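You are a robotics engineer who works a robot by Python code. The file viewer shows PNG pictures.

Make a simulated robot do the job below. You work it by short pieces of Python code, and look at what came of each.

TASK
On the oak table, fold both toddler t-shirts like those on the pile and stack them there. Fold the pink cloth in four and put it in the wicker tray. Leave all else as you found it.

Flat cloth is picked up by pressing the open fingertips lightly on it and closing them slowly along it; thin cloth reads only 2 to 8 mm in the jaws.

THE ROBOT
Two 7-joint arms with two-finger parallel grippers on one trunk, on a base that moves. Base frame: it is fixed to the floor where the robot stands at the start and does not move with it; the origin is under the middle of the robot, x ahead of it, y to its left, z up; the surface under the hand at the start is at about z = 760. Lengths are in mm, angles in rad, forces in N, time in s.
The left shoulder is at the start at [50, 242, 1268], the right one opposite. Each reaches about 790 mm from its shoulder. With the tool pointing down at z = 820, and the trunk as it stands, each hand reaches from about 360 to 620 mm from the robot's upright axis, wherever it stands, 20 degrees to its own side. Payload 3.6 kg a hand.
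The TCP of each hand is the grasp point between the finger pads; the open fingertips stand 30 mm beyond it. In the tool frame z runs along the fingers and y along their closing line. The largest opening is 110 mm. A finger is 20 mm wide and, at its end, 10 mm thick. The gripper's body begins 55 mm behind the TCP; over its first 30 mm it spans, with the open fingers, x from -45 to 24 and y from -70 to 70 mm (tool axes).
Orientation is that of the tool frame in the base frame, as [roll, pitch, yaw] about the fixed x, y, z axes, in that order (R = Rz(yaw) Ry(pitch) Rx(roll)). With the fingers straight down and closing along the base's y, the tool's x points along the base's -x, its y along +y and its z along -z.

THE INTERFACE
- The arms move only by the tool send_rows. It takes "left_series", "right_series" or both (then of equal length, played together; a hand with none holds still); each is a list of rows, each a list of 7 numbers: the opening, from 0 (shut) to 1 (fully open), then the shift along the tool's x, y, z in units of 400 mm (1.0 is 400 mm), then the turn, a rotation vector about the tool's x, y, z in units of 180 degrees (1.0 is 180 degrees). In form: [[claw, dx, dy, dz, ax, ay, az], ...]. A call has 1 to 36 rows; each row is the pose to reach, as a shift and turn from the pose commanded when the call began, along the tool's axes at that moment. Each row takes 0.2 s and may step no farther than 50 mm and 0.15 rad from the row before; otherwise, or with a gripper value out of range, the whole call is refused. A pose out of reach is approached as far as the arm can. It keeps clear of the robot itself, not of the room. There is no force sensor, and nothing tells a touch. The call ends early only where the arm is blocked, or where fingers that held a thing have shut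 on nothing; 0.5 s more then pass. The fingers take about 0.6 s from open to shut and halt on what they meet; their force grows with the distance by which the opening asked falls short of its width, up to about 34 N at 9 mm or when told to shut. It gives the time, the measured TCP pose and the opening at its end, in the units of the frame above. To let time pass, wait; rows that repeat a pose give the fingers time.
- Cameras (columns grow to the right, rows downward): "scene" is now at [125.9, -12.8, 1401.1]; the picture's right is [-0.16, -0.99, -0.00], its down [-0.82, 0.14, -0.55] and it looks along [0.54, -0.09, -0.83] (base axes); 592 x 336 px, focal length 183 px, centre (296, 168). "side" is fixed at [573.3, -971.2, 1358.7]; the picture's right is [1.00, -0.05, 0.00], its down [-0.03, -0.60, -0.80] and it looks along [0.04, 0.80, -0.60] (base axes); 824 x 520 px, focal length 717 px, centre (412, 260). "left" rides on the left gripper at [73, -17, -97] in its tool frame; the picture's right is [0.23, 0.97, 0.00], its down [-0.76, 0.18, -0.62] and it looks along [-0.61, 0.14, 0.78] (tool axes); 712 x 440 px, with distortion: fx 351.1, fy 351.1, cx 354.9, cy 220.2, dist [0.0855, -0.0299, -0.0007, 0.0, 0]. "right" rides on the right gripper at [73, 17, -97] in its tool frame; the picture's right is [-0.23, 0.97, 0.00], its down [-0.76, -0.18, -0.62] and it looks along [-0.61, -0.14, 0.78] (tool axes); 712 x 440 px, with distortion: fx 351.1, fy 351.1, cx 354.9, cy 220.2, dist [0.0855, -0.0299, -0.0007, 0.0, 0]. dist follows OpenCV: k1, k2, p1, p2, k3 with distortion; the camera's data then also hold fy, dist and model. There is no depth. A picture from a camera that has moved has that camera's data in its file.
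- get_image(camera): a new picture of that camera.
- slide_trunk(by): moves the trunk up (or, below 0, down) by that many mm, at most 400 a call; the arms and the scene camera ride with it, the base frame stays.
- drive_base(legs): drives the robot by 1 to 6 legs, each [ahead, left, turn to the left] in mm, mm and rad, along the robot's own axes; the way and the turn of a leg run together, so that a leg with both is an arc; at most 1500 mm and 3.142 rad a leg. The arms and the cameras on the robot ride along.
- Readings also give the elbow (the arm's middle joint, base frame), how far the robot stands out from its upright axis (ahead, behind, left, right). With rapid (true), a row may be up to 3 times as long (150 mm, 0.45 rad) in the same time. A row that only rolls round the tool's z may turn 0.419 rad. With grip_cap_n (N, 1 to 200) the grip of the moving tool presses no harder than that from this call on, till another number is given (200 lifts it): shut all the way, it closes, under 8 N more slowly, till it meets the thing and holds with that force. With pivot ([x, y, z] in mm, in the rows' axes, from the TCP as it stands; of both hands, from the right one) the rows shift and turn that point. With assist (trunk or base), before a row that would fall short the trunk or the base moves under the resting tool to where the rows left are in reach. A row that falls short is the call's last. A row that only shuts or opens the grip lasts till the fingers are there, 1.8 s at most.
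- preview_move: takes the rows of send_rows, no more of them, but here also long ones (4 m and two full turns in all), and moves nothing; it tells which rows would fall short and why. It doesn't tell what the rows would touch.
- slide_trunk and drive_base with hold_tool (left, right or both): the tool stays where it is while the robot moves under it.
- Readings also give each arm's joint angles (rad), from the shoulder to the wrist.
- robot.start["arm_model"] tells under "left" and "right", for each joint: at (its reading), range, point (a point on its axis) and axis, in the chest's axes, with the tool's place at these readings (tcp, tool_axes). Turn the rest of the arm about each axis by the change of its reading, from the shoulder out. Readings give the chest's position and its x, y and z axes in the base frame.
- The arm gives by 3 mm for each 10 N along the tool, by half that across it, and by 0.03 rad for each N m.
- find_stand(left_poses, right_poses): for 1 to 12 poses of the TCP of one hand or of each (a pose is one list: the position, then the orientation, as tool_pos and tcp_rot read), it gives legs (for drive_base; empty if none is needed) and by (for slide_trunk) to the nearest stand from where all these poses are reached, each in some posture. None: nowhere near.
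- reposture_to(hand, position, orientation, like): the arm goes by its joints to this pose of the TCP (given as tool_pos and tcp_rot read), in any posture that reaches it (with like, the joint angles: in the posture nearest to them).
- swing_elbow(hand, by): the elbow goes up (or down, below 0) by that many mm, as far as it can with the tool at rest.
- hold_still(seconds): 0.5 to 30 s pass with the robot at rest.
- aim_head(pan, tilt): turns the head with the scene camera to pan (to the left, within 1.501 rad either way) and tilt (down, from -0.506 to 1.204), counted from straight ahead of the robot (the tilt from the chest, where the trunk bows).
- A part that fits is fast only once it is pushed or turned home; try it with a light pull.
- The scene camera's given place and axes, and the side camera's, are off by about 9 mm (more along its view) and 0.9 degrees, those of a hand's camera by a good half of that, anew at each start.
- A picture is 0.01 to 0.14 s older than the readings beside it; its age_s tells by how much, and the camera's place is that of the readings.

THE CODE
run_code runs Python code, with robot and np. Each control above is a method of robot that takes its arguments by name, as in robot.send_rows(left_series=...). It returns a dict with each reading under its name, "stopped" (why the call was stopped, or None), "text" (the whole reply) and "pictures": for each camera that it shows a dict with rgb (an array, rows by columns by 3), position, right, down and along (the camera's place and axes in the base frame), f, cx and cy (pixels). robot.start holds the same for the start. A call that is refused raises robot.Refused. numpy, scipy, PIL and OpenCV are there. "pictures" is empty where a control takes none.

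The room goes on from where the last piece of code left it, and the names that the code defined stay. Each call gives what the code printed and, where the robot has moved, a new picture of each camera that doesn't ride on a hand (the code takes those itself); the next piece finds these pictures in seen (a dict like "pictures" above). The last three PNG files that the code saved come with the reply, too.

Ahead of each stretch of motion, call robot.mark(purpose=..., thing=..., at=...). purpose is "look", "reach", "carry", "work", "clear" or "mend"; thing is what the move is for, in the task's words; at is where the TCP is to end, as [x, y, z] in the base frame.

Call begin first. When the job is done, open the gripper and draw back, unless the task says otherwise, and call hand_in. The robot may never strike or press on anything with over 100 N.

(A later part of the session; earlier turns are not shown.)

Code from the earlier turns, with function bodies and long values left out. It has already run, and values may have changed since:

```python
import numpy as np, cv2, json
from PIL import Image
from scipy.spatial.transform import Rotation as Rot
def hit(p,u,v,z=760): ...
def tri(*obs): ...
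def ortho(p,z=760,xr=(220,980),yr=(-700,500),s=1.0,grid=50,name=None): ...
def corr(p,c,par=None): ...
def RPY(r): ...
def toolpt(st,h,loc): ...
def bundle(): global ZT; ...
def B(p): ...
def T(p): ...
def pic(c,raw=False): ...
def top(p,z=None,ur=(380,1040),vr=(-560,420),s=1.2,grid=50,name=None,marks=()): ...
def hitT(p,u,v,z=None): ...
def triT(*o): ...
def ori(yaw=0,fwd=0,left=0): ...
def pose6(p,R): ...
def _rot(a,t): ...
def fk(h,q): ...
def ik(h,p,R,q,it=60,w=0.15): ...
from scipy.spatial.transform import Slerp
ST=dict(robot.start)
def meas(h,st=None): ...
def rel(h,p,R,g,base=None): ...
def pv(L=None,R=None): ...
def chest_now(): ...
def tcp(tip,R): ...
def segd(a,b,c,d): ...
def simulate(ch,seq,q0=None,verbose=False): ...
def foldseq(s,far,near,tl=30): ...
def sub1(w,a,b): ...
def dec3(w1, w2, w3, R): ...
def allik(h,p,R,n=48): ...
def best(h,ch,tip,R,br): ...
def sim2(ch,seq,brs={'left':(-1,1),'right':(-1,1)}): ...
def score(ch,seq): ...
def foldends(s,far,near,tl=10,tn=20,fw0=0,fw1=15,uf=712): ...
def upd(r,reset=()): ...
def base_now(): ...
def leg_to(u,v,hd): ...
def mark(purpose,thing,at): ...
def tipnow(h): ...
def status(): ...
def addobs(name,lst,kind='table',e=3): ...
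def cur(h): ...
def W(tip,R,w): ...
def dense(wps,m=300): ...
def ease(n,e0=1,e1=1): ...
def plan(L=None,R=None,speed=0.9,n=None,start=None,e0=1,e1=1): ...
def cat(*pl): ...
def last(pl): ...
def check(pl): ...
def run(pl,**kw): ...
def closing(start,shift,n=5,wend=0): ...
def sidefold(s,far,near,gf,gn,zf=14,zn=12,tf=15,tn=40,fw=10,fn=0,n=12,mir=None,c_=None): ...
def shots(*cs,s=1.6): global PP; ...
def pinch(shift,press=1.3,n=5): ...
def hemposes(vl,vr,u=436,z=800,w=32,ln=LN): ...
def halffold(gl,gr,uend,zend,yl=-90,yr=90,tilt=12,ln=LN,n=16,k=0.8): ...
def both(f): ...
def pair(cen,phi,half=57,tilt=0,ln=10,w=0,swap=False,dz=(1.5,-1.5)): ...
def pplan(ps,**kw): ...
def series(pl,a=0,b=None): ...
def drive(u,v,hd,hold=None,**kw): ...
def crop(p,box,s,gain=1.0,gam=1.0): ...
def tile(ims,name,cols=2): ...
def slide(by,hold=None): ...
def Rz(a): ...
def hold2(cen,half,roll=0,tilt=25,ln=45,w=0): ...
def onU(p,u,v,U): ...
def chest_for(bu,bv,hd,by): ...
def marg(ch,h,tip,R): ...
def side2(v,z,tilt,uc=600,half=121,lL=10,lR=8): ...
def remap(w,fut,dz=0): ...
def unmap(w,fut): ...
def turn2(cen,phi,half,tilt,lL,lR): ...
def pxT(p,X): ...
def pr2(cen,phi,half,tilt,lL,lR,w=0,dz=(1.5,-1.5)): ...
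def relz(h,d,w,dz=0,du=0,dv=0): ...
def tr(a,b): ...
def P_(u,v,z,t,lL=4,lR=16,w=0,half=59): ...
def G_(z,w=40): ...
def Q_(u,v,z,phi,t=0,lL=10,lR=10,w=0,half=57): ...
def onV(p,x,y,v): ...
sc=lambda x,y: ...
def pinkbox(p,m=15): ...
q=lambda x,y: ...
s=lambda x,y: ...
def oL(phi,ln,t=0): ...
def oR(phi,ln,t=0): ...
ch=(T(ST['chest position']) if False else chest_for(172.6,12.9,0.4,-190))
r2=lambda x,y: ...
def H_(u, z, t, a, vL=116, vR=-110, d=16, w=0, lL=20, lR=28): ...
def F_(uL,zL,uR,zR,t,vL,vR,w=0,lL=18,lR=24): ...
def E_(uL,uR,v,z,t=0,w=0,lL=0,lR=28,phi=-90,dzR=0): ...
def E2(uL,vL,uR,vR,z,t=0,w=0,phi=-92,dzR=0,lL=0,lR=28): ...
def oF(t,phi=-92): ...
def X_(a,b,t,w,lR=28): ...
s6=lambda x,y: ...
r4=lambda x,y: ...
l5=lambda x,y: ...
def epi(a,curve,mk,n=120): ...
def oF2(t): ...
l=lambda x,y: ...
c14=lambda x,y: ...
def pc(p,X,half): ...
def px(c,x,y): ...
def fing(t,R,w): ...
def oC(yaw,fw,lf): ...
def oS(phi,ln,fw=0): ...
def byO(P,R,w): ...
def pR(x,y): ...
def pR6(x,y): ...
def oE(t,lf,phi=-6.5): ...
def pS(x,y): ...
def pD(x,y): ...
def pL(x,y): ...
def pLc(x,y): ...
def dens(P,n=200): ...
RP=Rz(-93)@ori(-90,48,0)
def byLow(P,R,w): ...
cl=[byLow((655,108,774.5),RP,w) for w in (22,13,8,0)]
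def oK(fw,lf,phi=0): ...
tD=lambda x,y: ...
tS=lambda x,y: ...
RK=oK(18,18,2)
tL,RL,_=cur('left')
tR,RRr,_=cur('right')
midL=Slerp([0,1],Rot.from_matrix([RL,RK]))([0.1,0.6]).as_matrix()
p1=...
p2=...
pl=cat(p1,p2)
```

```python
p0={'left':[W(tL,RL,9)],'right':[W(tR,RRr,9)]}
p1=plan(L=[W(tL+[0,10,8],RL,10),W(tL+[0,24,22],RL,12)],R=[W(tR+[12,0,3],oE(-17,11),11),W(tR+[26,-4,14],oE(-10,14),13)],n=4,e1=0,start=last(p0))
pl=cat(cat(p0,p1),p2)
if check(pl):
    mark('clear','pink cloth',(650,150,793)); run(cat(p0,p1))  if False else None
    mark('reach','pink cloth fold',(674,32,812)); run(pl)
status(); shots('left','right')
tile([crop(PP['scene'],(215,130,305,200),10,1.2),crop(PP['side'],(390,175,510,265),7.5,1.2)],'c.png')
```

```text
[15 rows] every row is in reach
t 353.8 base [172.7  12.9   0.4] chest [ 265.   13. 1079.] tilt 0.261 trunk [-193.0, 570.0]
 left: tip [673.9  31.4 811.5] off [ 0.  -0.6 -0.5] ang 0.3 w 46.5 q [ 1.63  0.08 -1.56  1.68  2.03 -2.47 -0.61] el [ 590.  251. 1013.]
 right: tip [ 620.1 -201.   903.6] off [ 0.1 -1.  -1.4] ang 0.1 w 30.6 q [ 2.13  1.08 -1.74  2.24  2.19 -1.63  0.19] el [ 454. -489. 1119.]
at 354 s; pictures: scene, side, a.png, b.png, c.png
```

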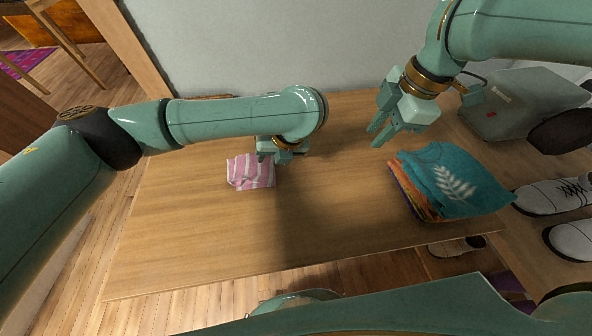

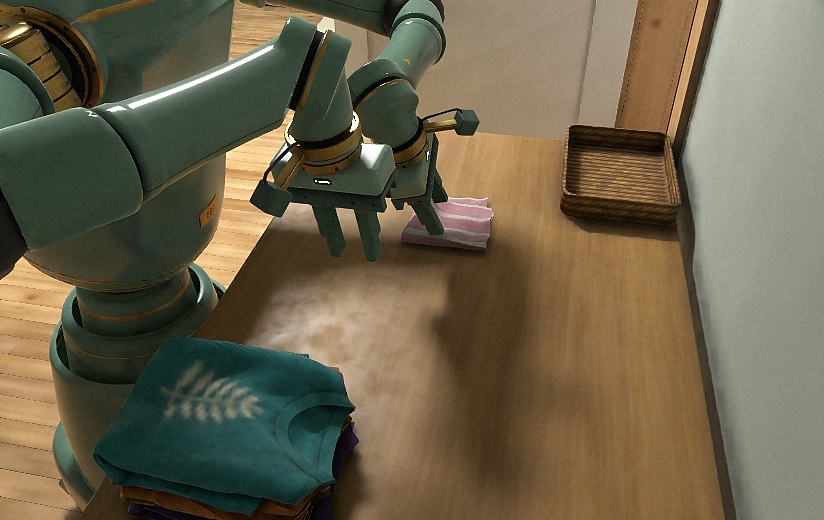

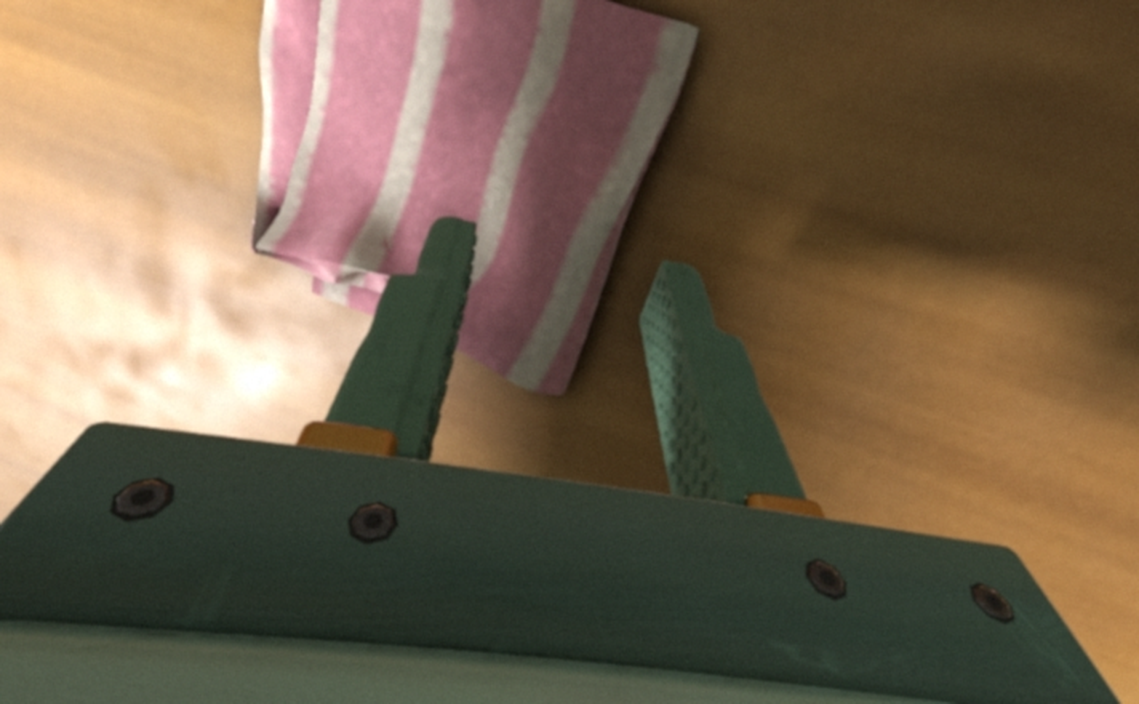

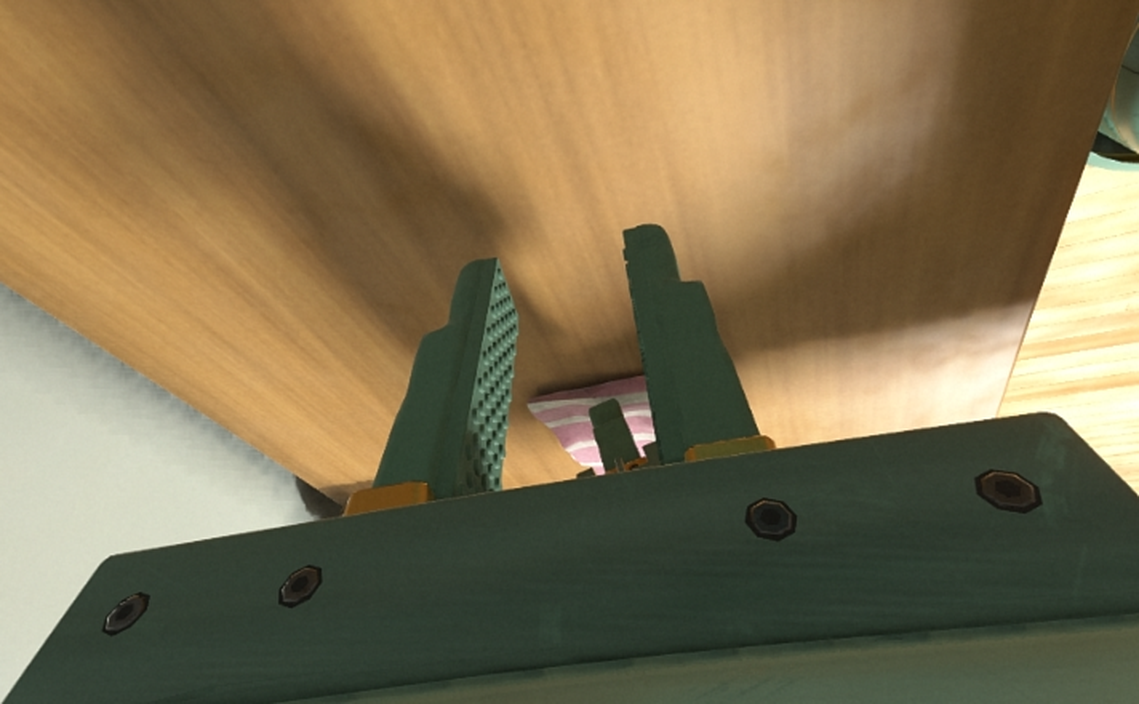

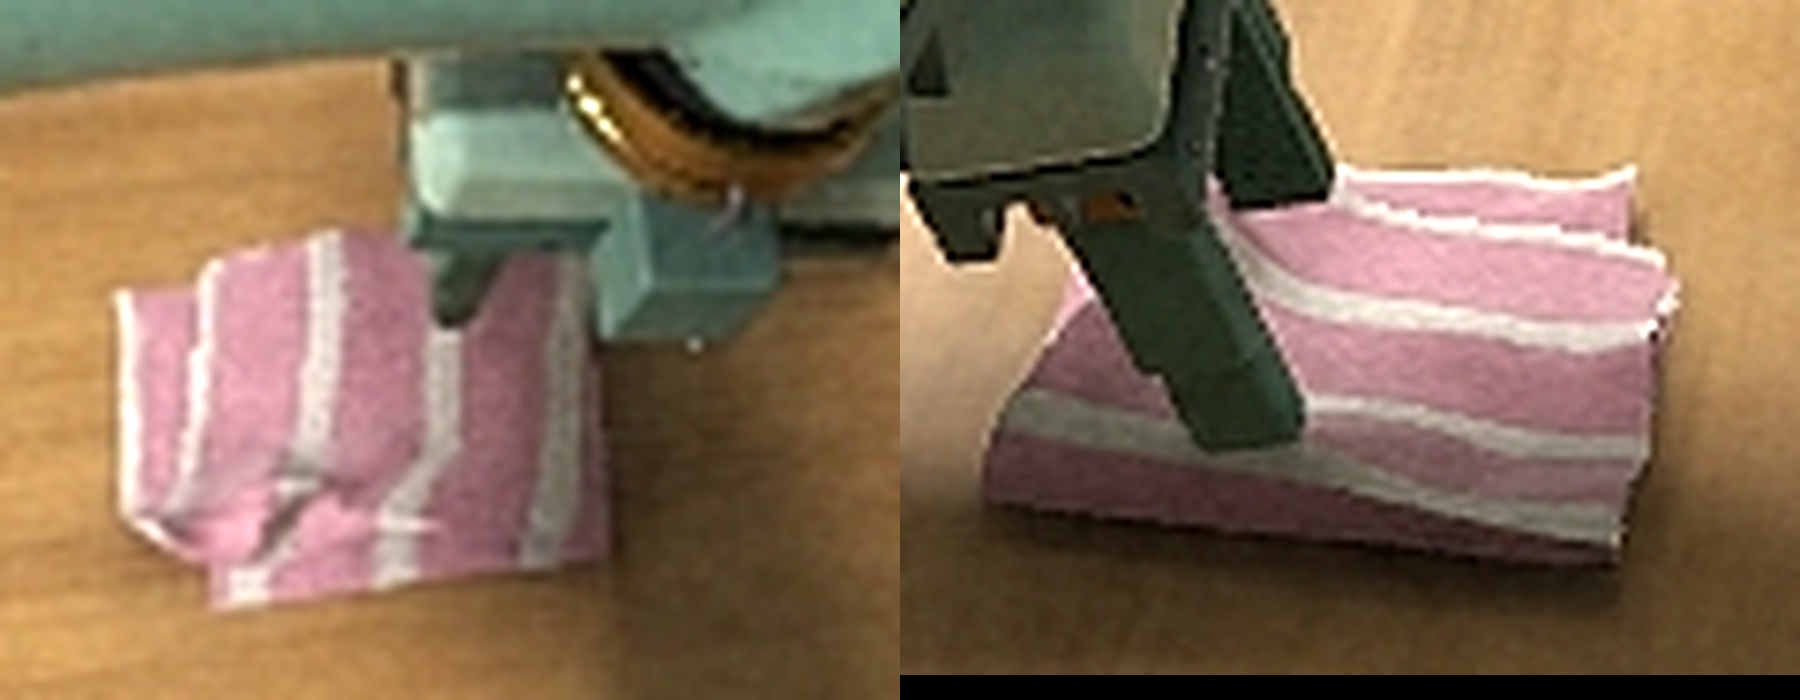

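```python
print('far-right',triT(pL(698,28),pD(1618,552)),'near-right',triT(pL(563,393),pD(983,485)),triT(pL(563,393),pS(612,555)))
for x,y in ((698,28),(665,125),(630,210),(598,300),(566,390)): print((x,y),[hitT(*pL(x,y),z)[:2].round() for z in (761,765,770)])
print('bottom (side)',hitT(*pD(985,500),759).round(),hitT(*pD(1300,532),759).round(),hitT(*pD(1615,565),759).round())
print('stripe3 mid',triT(pL(597,225),pD(1300,462)))
im=top(PP['left'],z=765,ur=(590,770),vr=(-30,180),s=4,grid=20); im2=top(PP['scene'],z=765,ur=(590,770),vr=(-30,180),s=4,grid=20)
tile([im,im2],'d.png')
print(fing(tipnow('left'),cur('left')[1],46).round(1))
```

```text
far-right (array([741.9,  23.7, 767. ]), array([1.7, 1.7])) near-right (array([618. ,  28.8, 760.3]), array([0.6, 0.6])) (array([619.5,  24.8, 762.6]), array([3.6, 3.6]))
(698, 28) [array([745.,  25.]), array([744.,  24.]), array([743.,  24.])]
(665, 125) [array([718.,  25.]), array([718.,  24.]), array([717.,  24.])]
(630, 210) [array([690.,  27.]), array([691.,  26.]), array([691.,  26.])]
(598, 300) [array([658.,  27.]), array([659.,  27.]), array([660.,  26.])]
(566, 390) [array([621.,  28.]), array([622.,  27.]), array([625.,  27.])]
bottom (side) [618.  26. 759.] [679.  28. 759.] [739.  30. 759.]
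stripe3 mid (array([680.7,  34.1, 770.8]), array([2.7, 2.7]))
[[[666.3   9.7 801.5]
  [685.3   9.4 807.5]
  [686.1  -0.1 804.5]
  [667.1   0.2 798.4]]

 [[662.5  53.4 815.4]
  [681.5  53.1 821.5]
  [680.7  62.5 824.6]
  [661.7  62.9 818.5]]]
at 354 s; pictures: d.png
```

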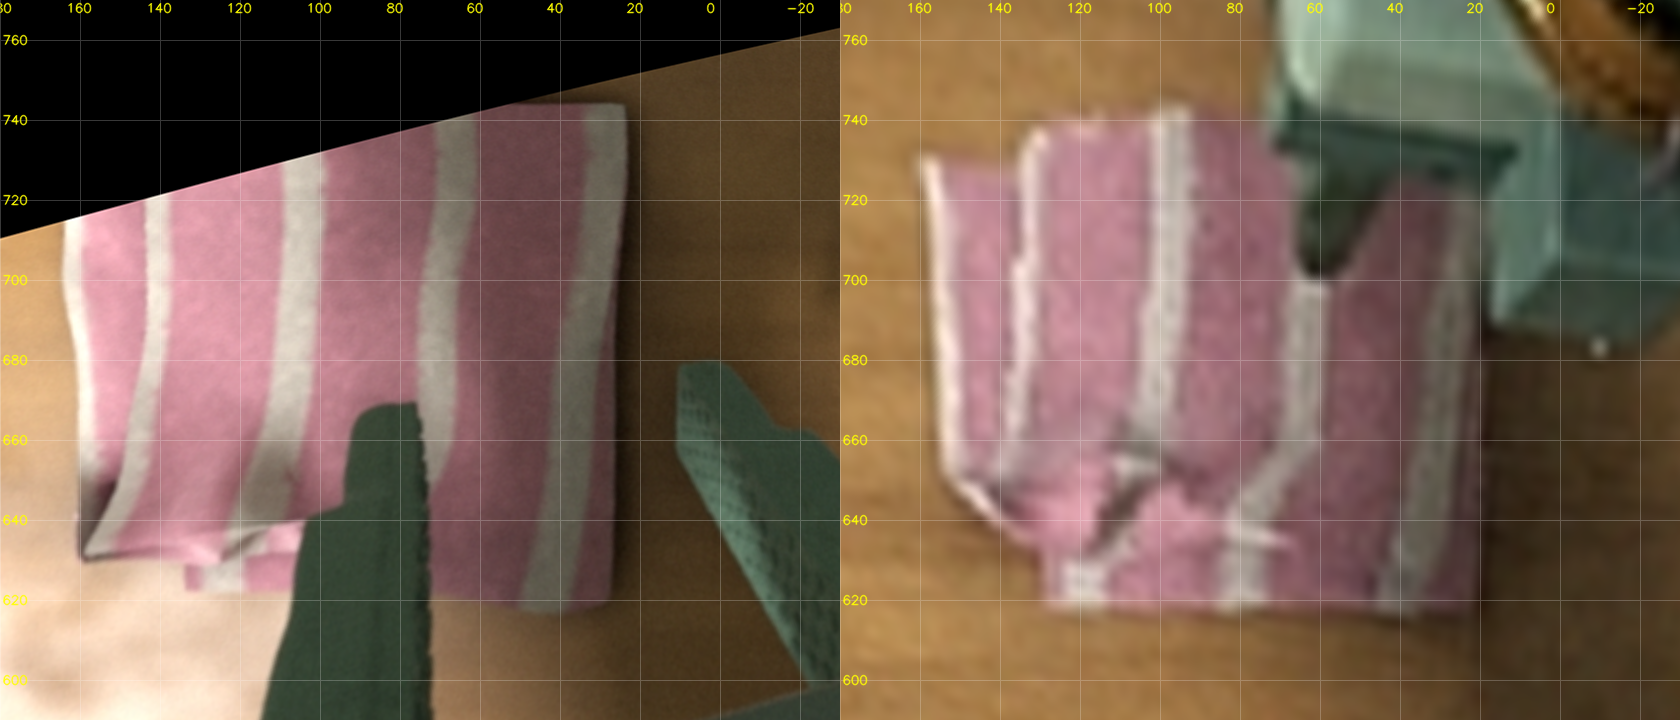

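```python
def byHi(P,R,w):   # pose from the left (+v) finger's inner tip edge
    y=R[:,1]*np.sign(R[1,1]); return W(np.array(P,float)-w/2*y,R,w)
K=lambda lf,fw=19: oK(fw,lf,-1.7)
Pi=(681,51,764.2)
p1=plan(L=[byHi((680,52,786),K(6),37),byHi(Pi,K(4),35)],speed=0.5)
cl=[byHi(Pi,K(lf),w) for w,lf in ((29,4.4),(24,5),(19,6),(14,7.3),(9,9))]+[byHi((681,51,764.8),K(10),8)]
cl[-1]=(cl[-1][0]+[0,1.5,0],cl[-1][1],0.)
pl=cat(p1,{'left':cl})
print([ (fw,lf,marg(ch,'left',(922,233,778),oK(fw,lf))) for fw,lf in ((20,15),(22,15),(22,22),(24,22),(24,28))])
if check(pl):
    mark('reach','pink cloth fold',cl[-1][0]); run(pl)
w=ST['left_grip_width']; print(w)
if w>2.4:
    pl=plan(L=[W((681,52,778),K(13),0),W((682,62,812),K(20),0)],speed=0.5)
    mark('carry','pink cloth',(922,233,778)); run(pl)
status(); shots('left')
tile([crop(PP['scene'],(215,120,305,200),9,1.2),crop(PP['side'],(385,165,515,265),7,1.2)],'c.png')
```

```text
[(20, 15, 0.4), (22, 15, 0.7), (22, 22, 0.4), (24, 22, 0.7), (24, 28, 0.4)]
[12 rows] every row is in reach
2.1
t 356.5 base [172.7  12.9   0.4] chest [ 265.   13. 1080.] tilt 0.26 trunk [-193.0, 570.0]
 left: tip [680.5  46.6 765.1] off [-0.6 -1.6  1.1] ang 0.6 w 2.1 q [ 1.35  0.22 -1.39  1.8   1.64 -2.35 -0.88] el [560. 298. 936.]
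 right: tip [ 620.  -201.   903.5] off [ 0.1 -1.  -1.5] ang 0.2 w 30.6 q [ 2.12  1.08 -1.74  2.24  2.19 -1.63  0.19] el [ 455. -488. 1120.]
at 357 s; pictures: scene, side, a.png, c.png
```

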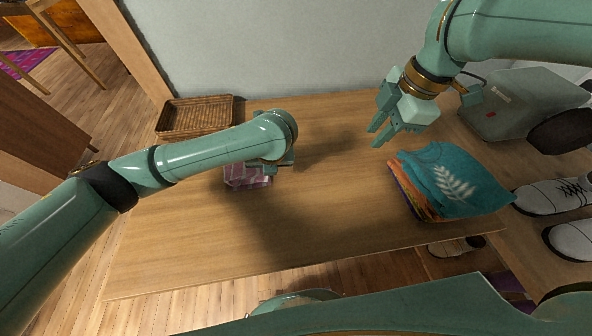

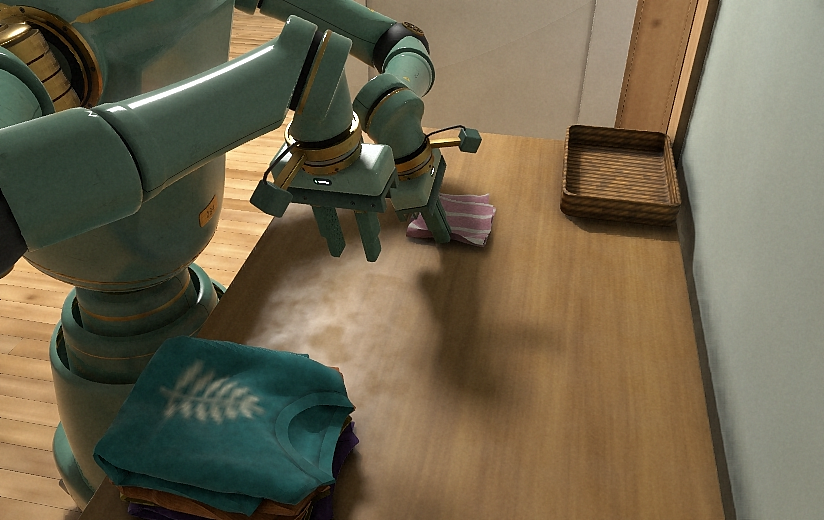

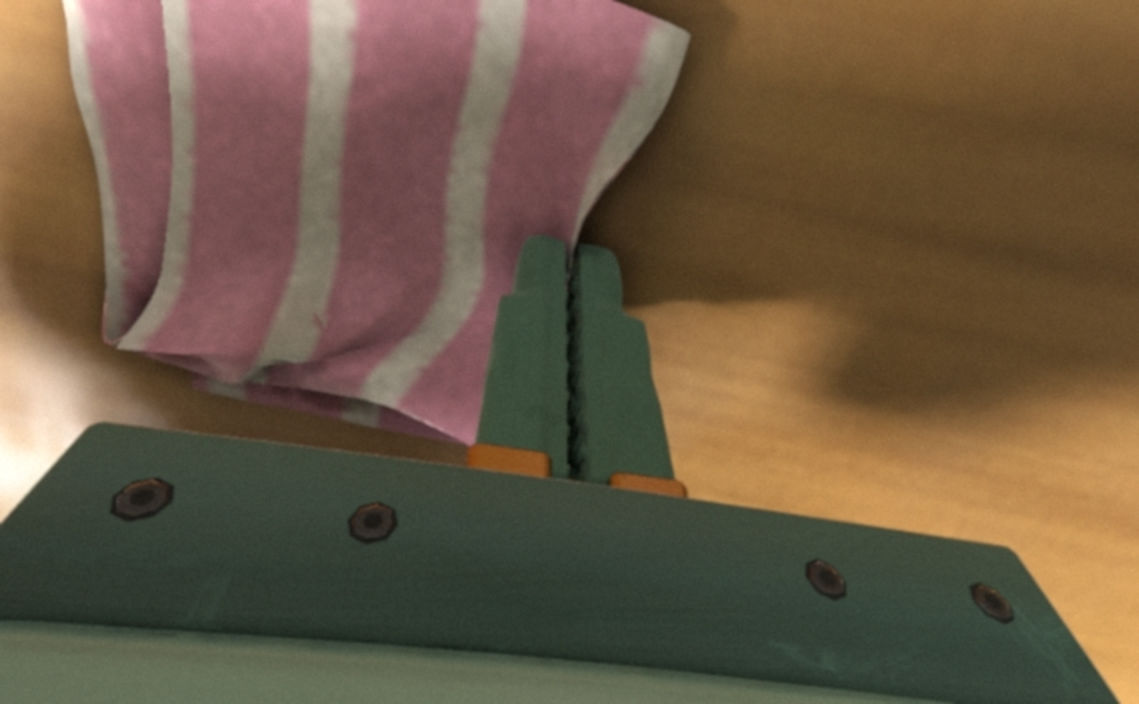

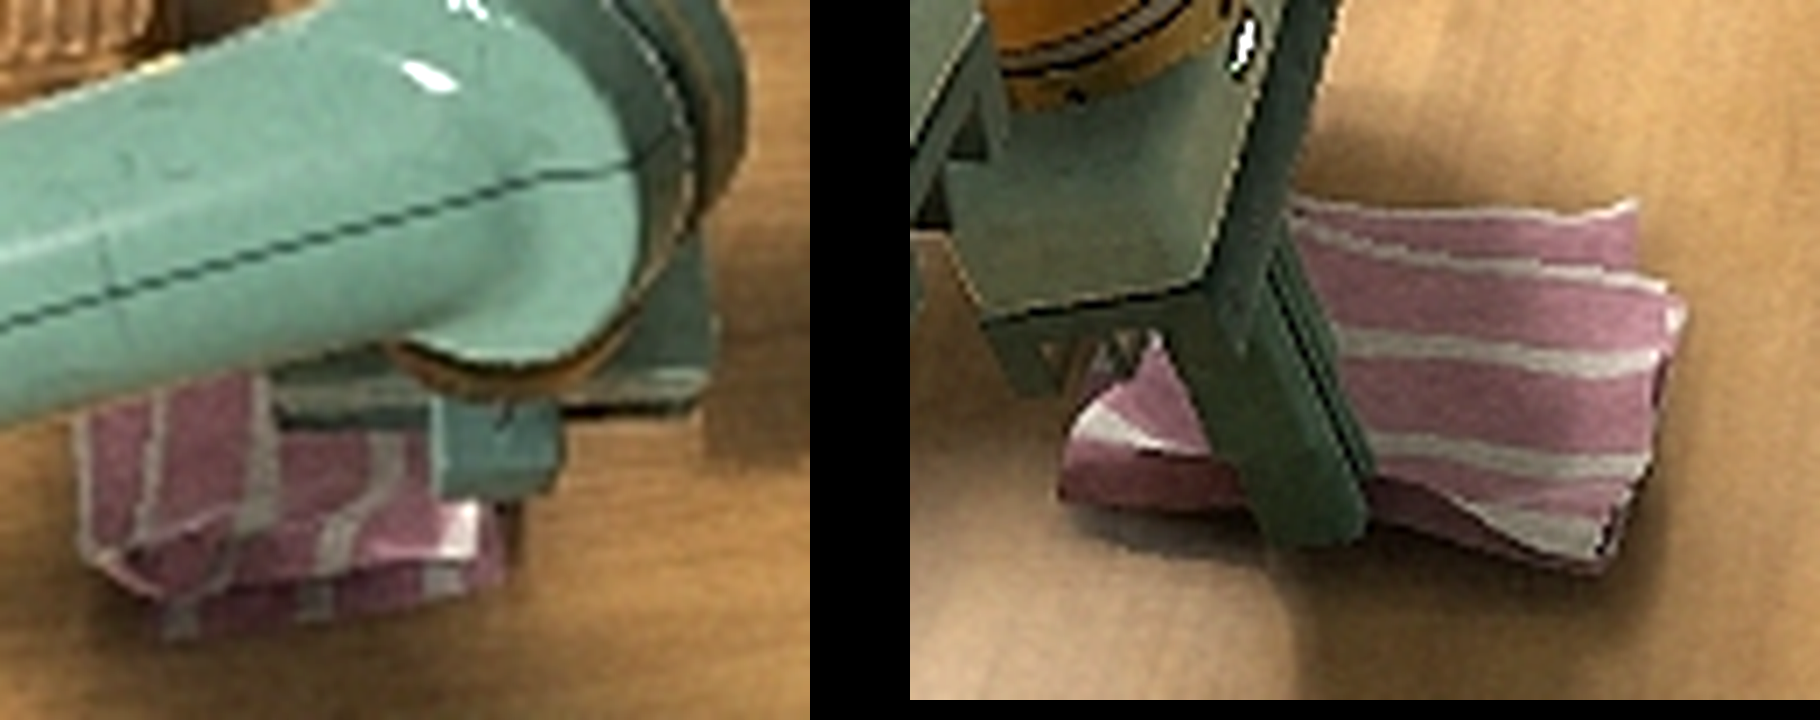

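```python
wps=[W((681,50,782),K(13),0),W((683,72,838),K(18),0),W((700,112,895),K(18,20),0),W((735,150,925),K(18,21),0)]
pl=plan(L=wps,speed=0.5)
if check(pl):
    mark('carry','pink cloth',(922,233,778)); run(pl)
status(); shots('left','right')
tile([crop(PP['scene'],(170,80,320,200),6,1.2),crop(PP['side'],(400,90,560,250),4.5,1.2)],'c.png')
```

```text
[10 rows] every row is in reach
t 358.9 base [172.7  12.9   0.4] chest [ 265.   13. 1080.] tilt 0.259 trunk [-193.0, 570.0]
 left: tip [735.4 150.4 923.4] off [ 0.6  0.5 -1.5] ang 0.4 w 2.1 q [ 1.85  0.44 -1.45  1.83  2.12 -2.44 -0.94] el [ 576.  363. 1084.]
 right: tip [ 620.2 -200.6  903.6] off [ 0.2 -0.7 -1.4] ang 0.2 w 30.6 q [ 2.12  1.08 -1.74  2.24  2.19 -1.62  0.19] el [ 454. -489. 1120.]
at 359 s; pictures: scene, side, a.png, b.png, c.png
```

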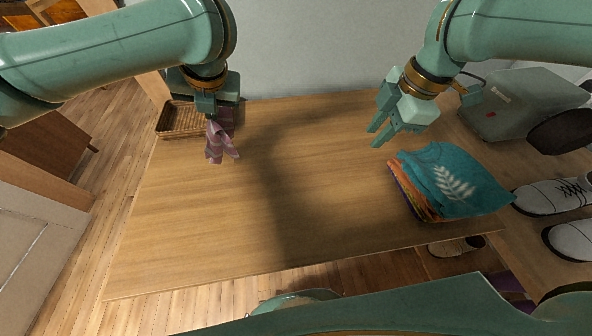

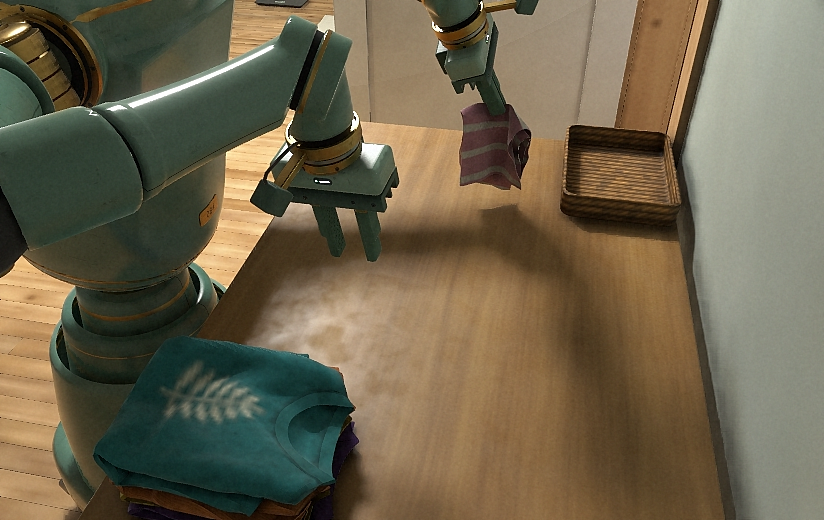

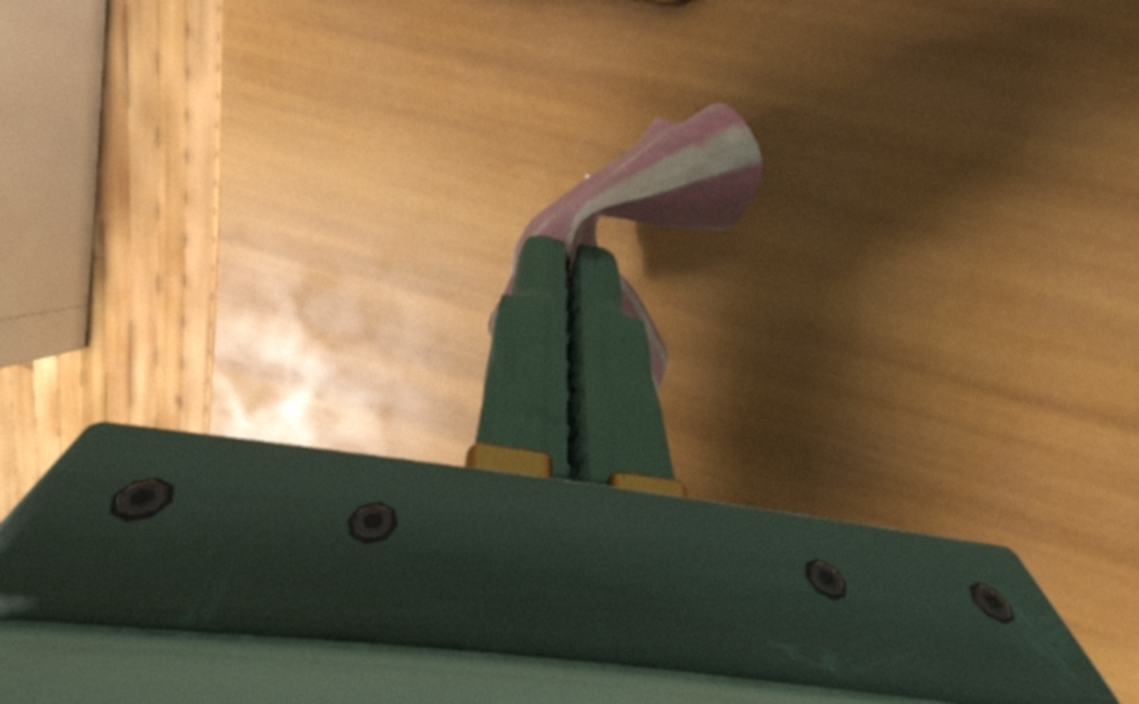

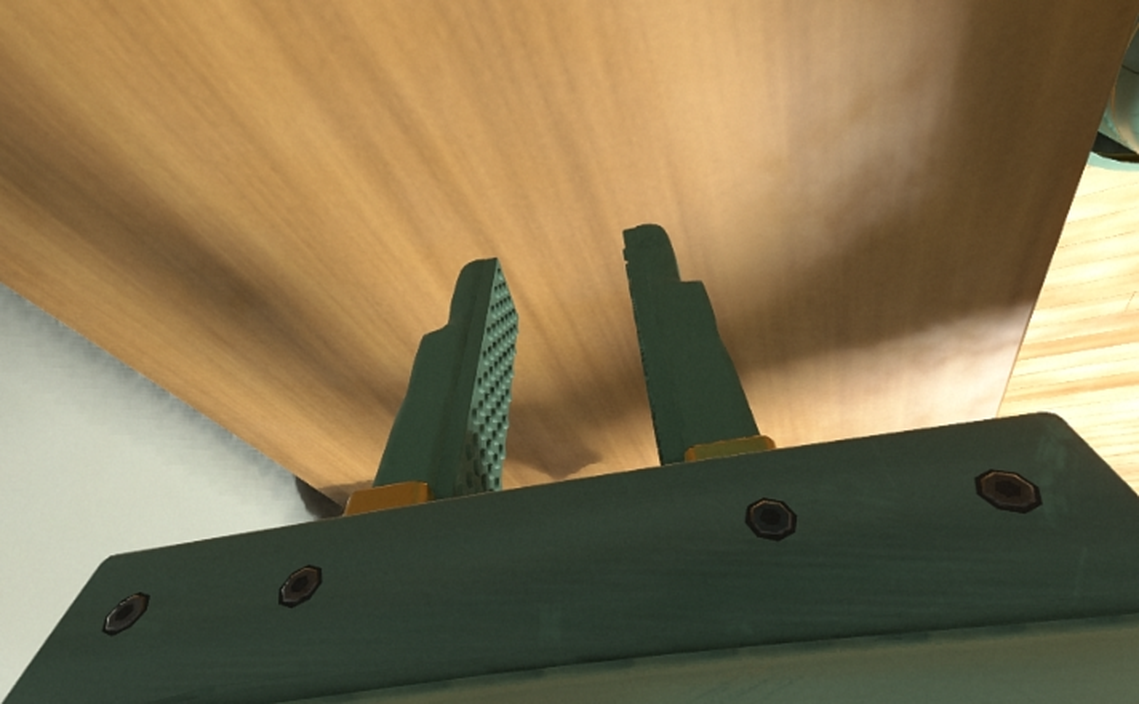

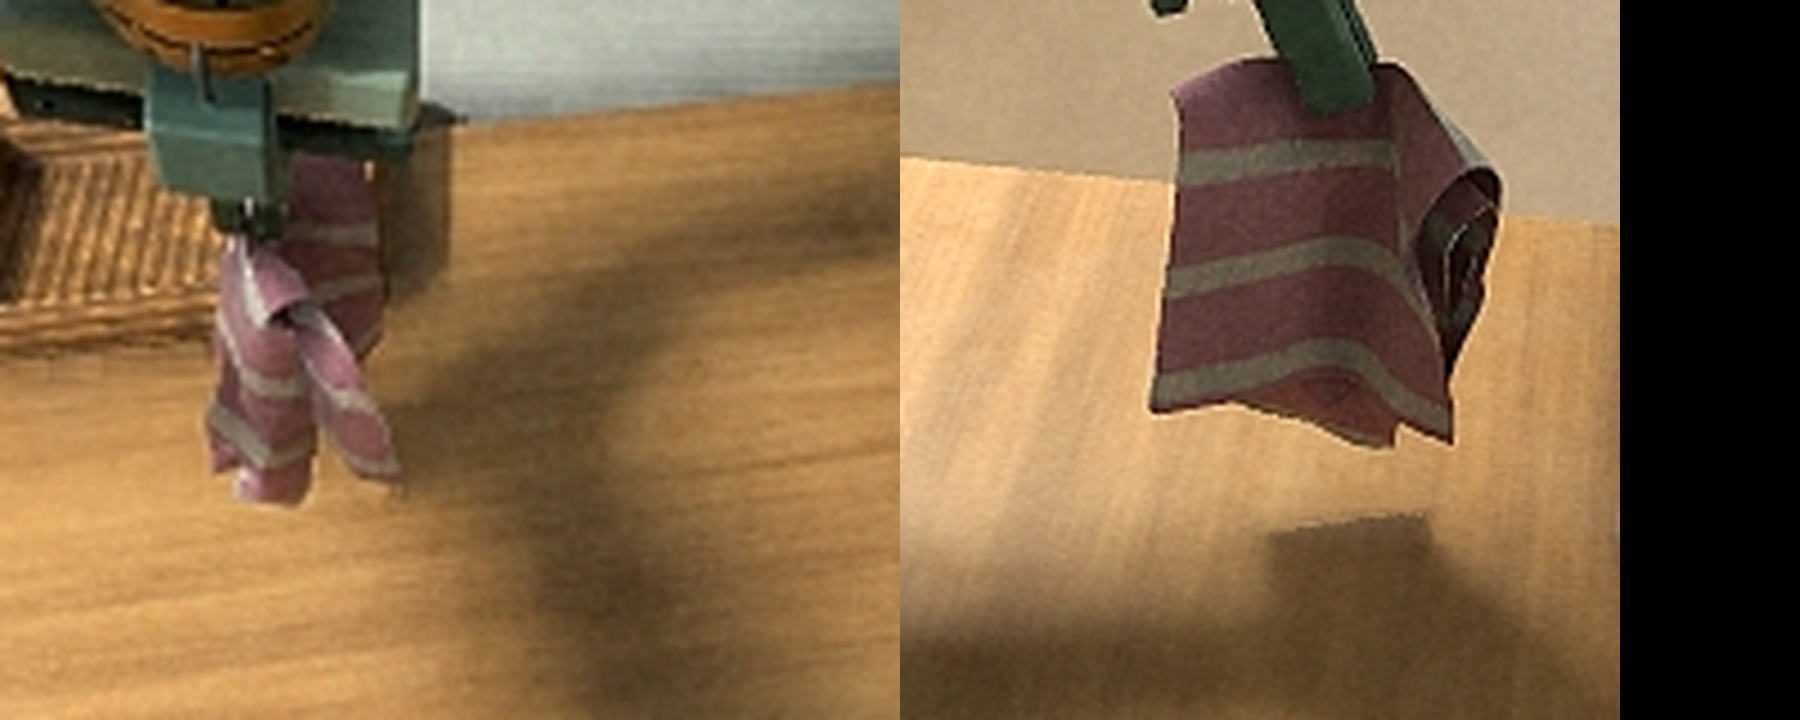

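```python
for fw,lf in ((21,-30),(22,-22),(24,-22),(24,-28),(26,-28)): print(fw,lf,marg(ch,'left',(920,318,783),oK(fw,lf,-1)),marg(ch,'left',(920,335,810),oK(fw,lf,-1)))
Kt=lambda lf,fw=23: oK(fw,lf,-1)
wA=[W((820,115,925),Kt(6,22),0),W((895,98,905),Kt(-8),0),W((918,140,886),Kt(-18),0)]
wB=[W((920,200,872),Kt(-23),0),W((920,248,853),Kt(-24),0),W((920,290,822),Kt(-24,24),0),W((920,318,785),Kt(-24,24),0)]
p1=plan(L=wA,speed=0.65,e1=0); p2=plan(L=wB,start=last(p1),speed=0.55,e0=0)
pl=cat(p1,p2)
print(np.array([x[0] for x in pl['left']]).round())
ok=check(pl)
```

```text
21 -30 -0.7 -0.7
22 -22 0.2 0.2
24 -22 0.4 0.4
24 -28 0.1 0.1
26 -28 0.3 0.3
[[751. 142. 925.]
 [780. 129. 925.]
 [811. 118. 925.]
 [841. 109. 923.]
 [871. 101. 915.]
 [895.  98. 905.]
 [910. 113. 895.]
 [918. 140. 886.]
 [919. 165. 881.]
 [920. 190. 875.]
 [920. 214. 867.]
 [920. 239. 858.]
 [920. 262. 845.]
 [920. 282. 829.]
 [920. 301. 810.]
 [920. 313. 794.]
 [920. 318. 785.]]
[17 rows] every row is in reach
at 360 s; pictures: scene, side
```

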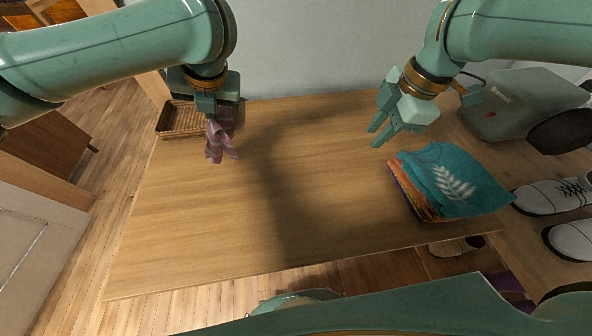

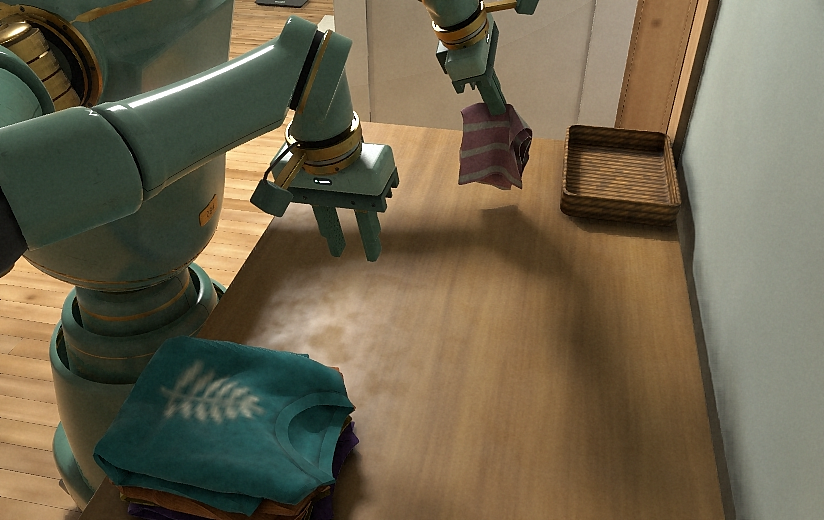

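```python
wA=[W((820,117,927),Kt(6,22),0),W((898,100,912),Kt(-8),0),W((923,142,892),Kt(-17,24),0)]
wB=[W((925,200,876),Kt(-22,24),0),W((924,248,855),Kt(-23,24),0),W((922,290,824),Kt(-23,24),0),W((920,318,786),Kt(-23,24),0)]
p1=plan(L=wA,speed=0.65,e1=0); p2=plan(L=wB,start=last(p1),speed=0.55,e0=0)
pl=cat(p1,p2)
if check(pl):
    mark('carry','pink cloth',wB[-1][0]); run(pl)
status(); shots('left')
tile([crop(PP['scene'],(140,70,260,160),7.5,1.3),crop(PP['side'],(540,100,700,235),5.5,1.4)],'c.png')
```

```text
[17 rows] every row is in reach
t 363.9 base [172.7  12.9   0.4] chest [ 265.   13. 1080.] tilt 0.259 trunk [-193.0, 570.0]
 left: tip [919.3 317.3 783.7] off [-0.5 -0.7 -2.2] ang 0.5 w 2.1 q [ 1.36  0.47 -0.64  0.72  1.63 -1.49 -2.78] el [546. 383. 966.]
 right: tip [ 620.2 -200.5  903.6] off [ 0.3 -0.5 -1.4] ang 0.2 w 30.6 q [ 2.12  1.08 -1.74  2.24  2.19 -1.62  0.19] el [ 454. -489. 1120.]
at 364 s; pictures: scene, side, a.png, c.png
```

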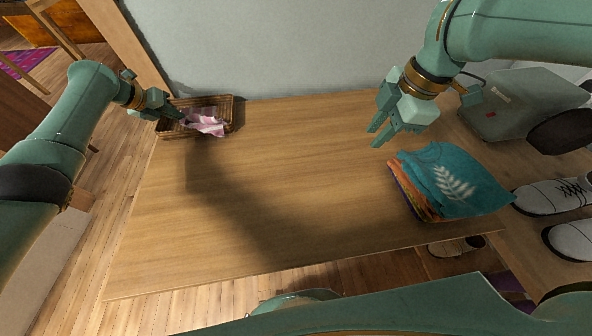

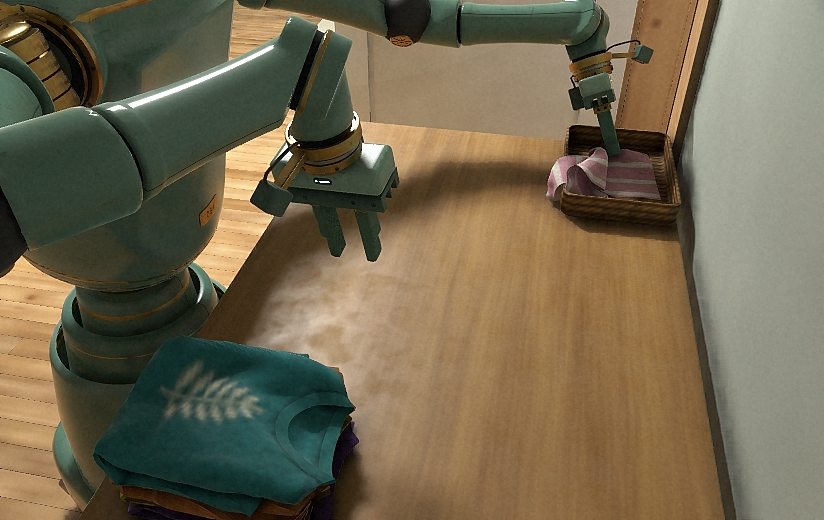

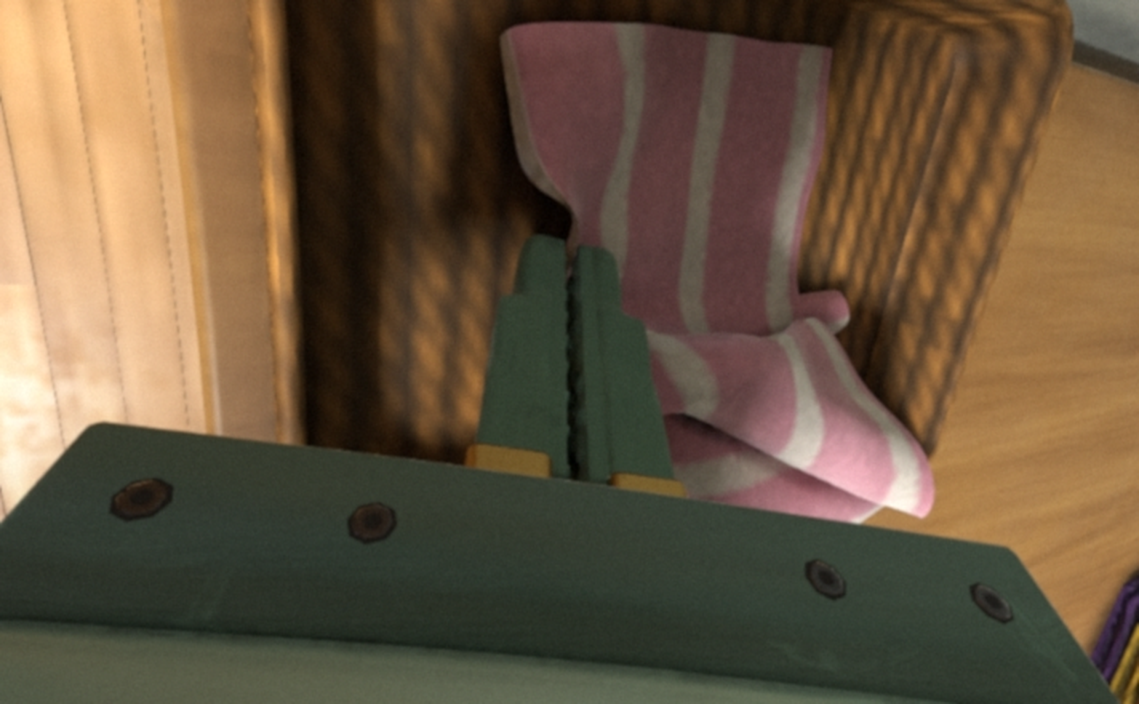

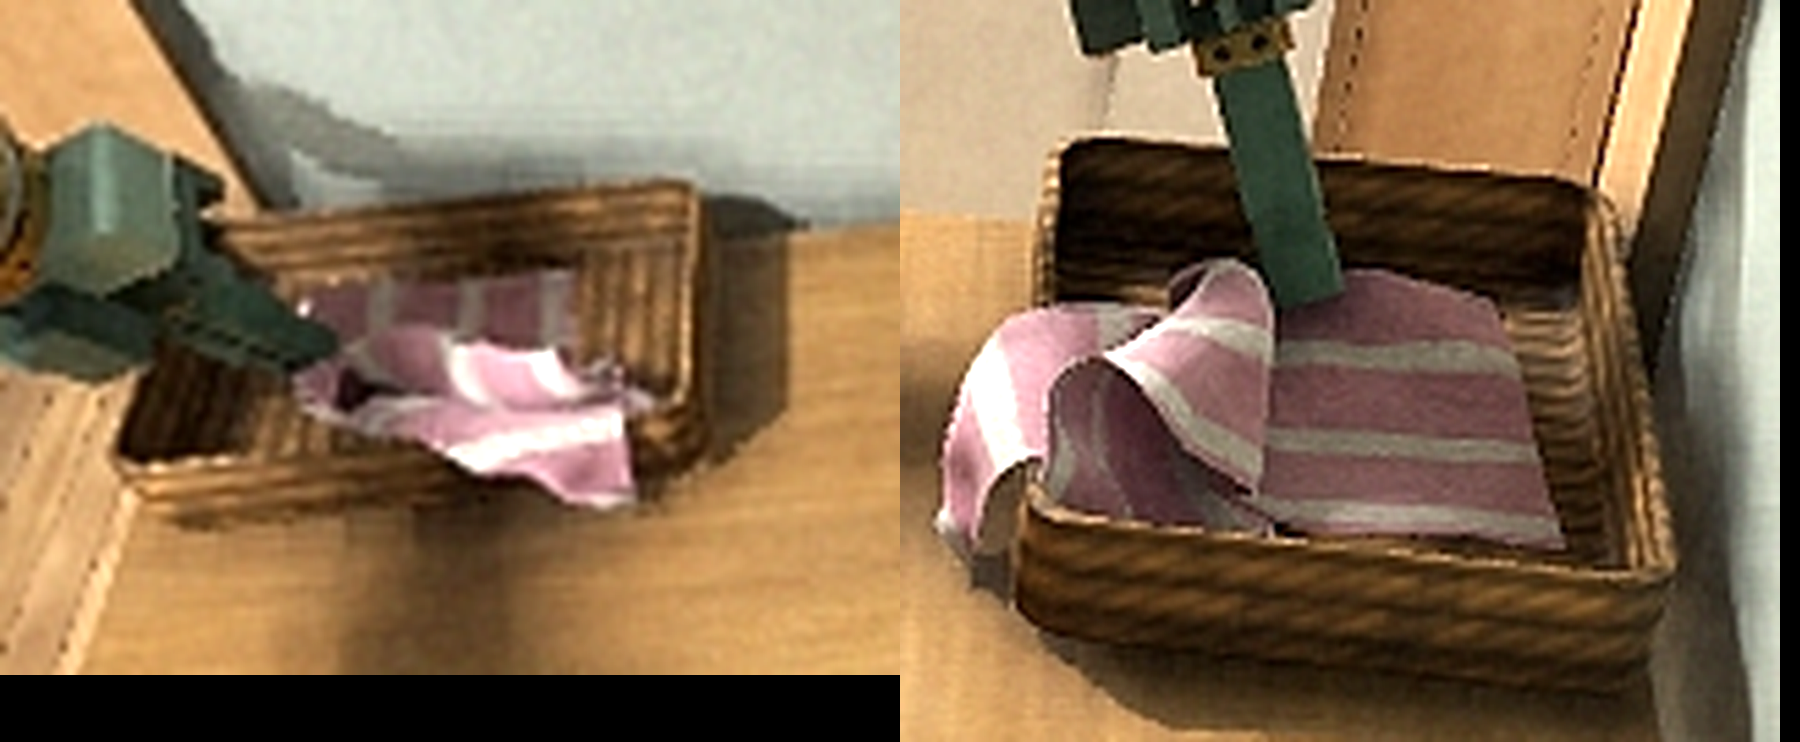

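```python
Image.fromarray(crop(PP['left'],(290,0,610,340),3.4,1.6)).save('d.png')
tile([crop(PP['side'],(540,135,680,215),9,1.7),crop(PP['scene'],(172,100,240,145),16,1.3)],'e.png',cols=1)
Image.fromarray(crop(PP['right'],(280,200,480,330),5,1.2)).save('f.png')
```

```text
at 364 s; pictures: d.png, e.png, f.png
```

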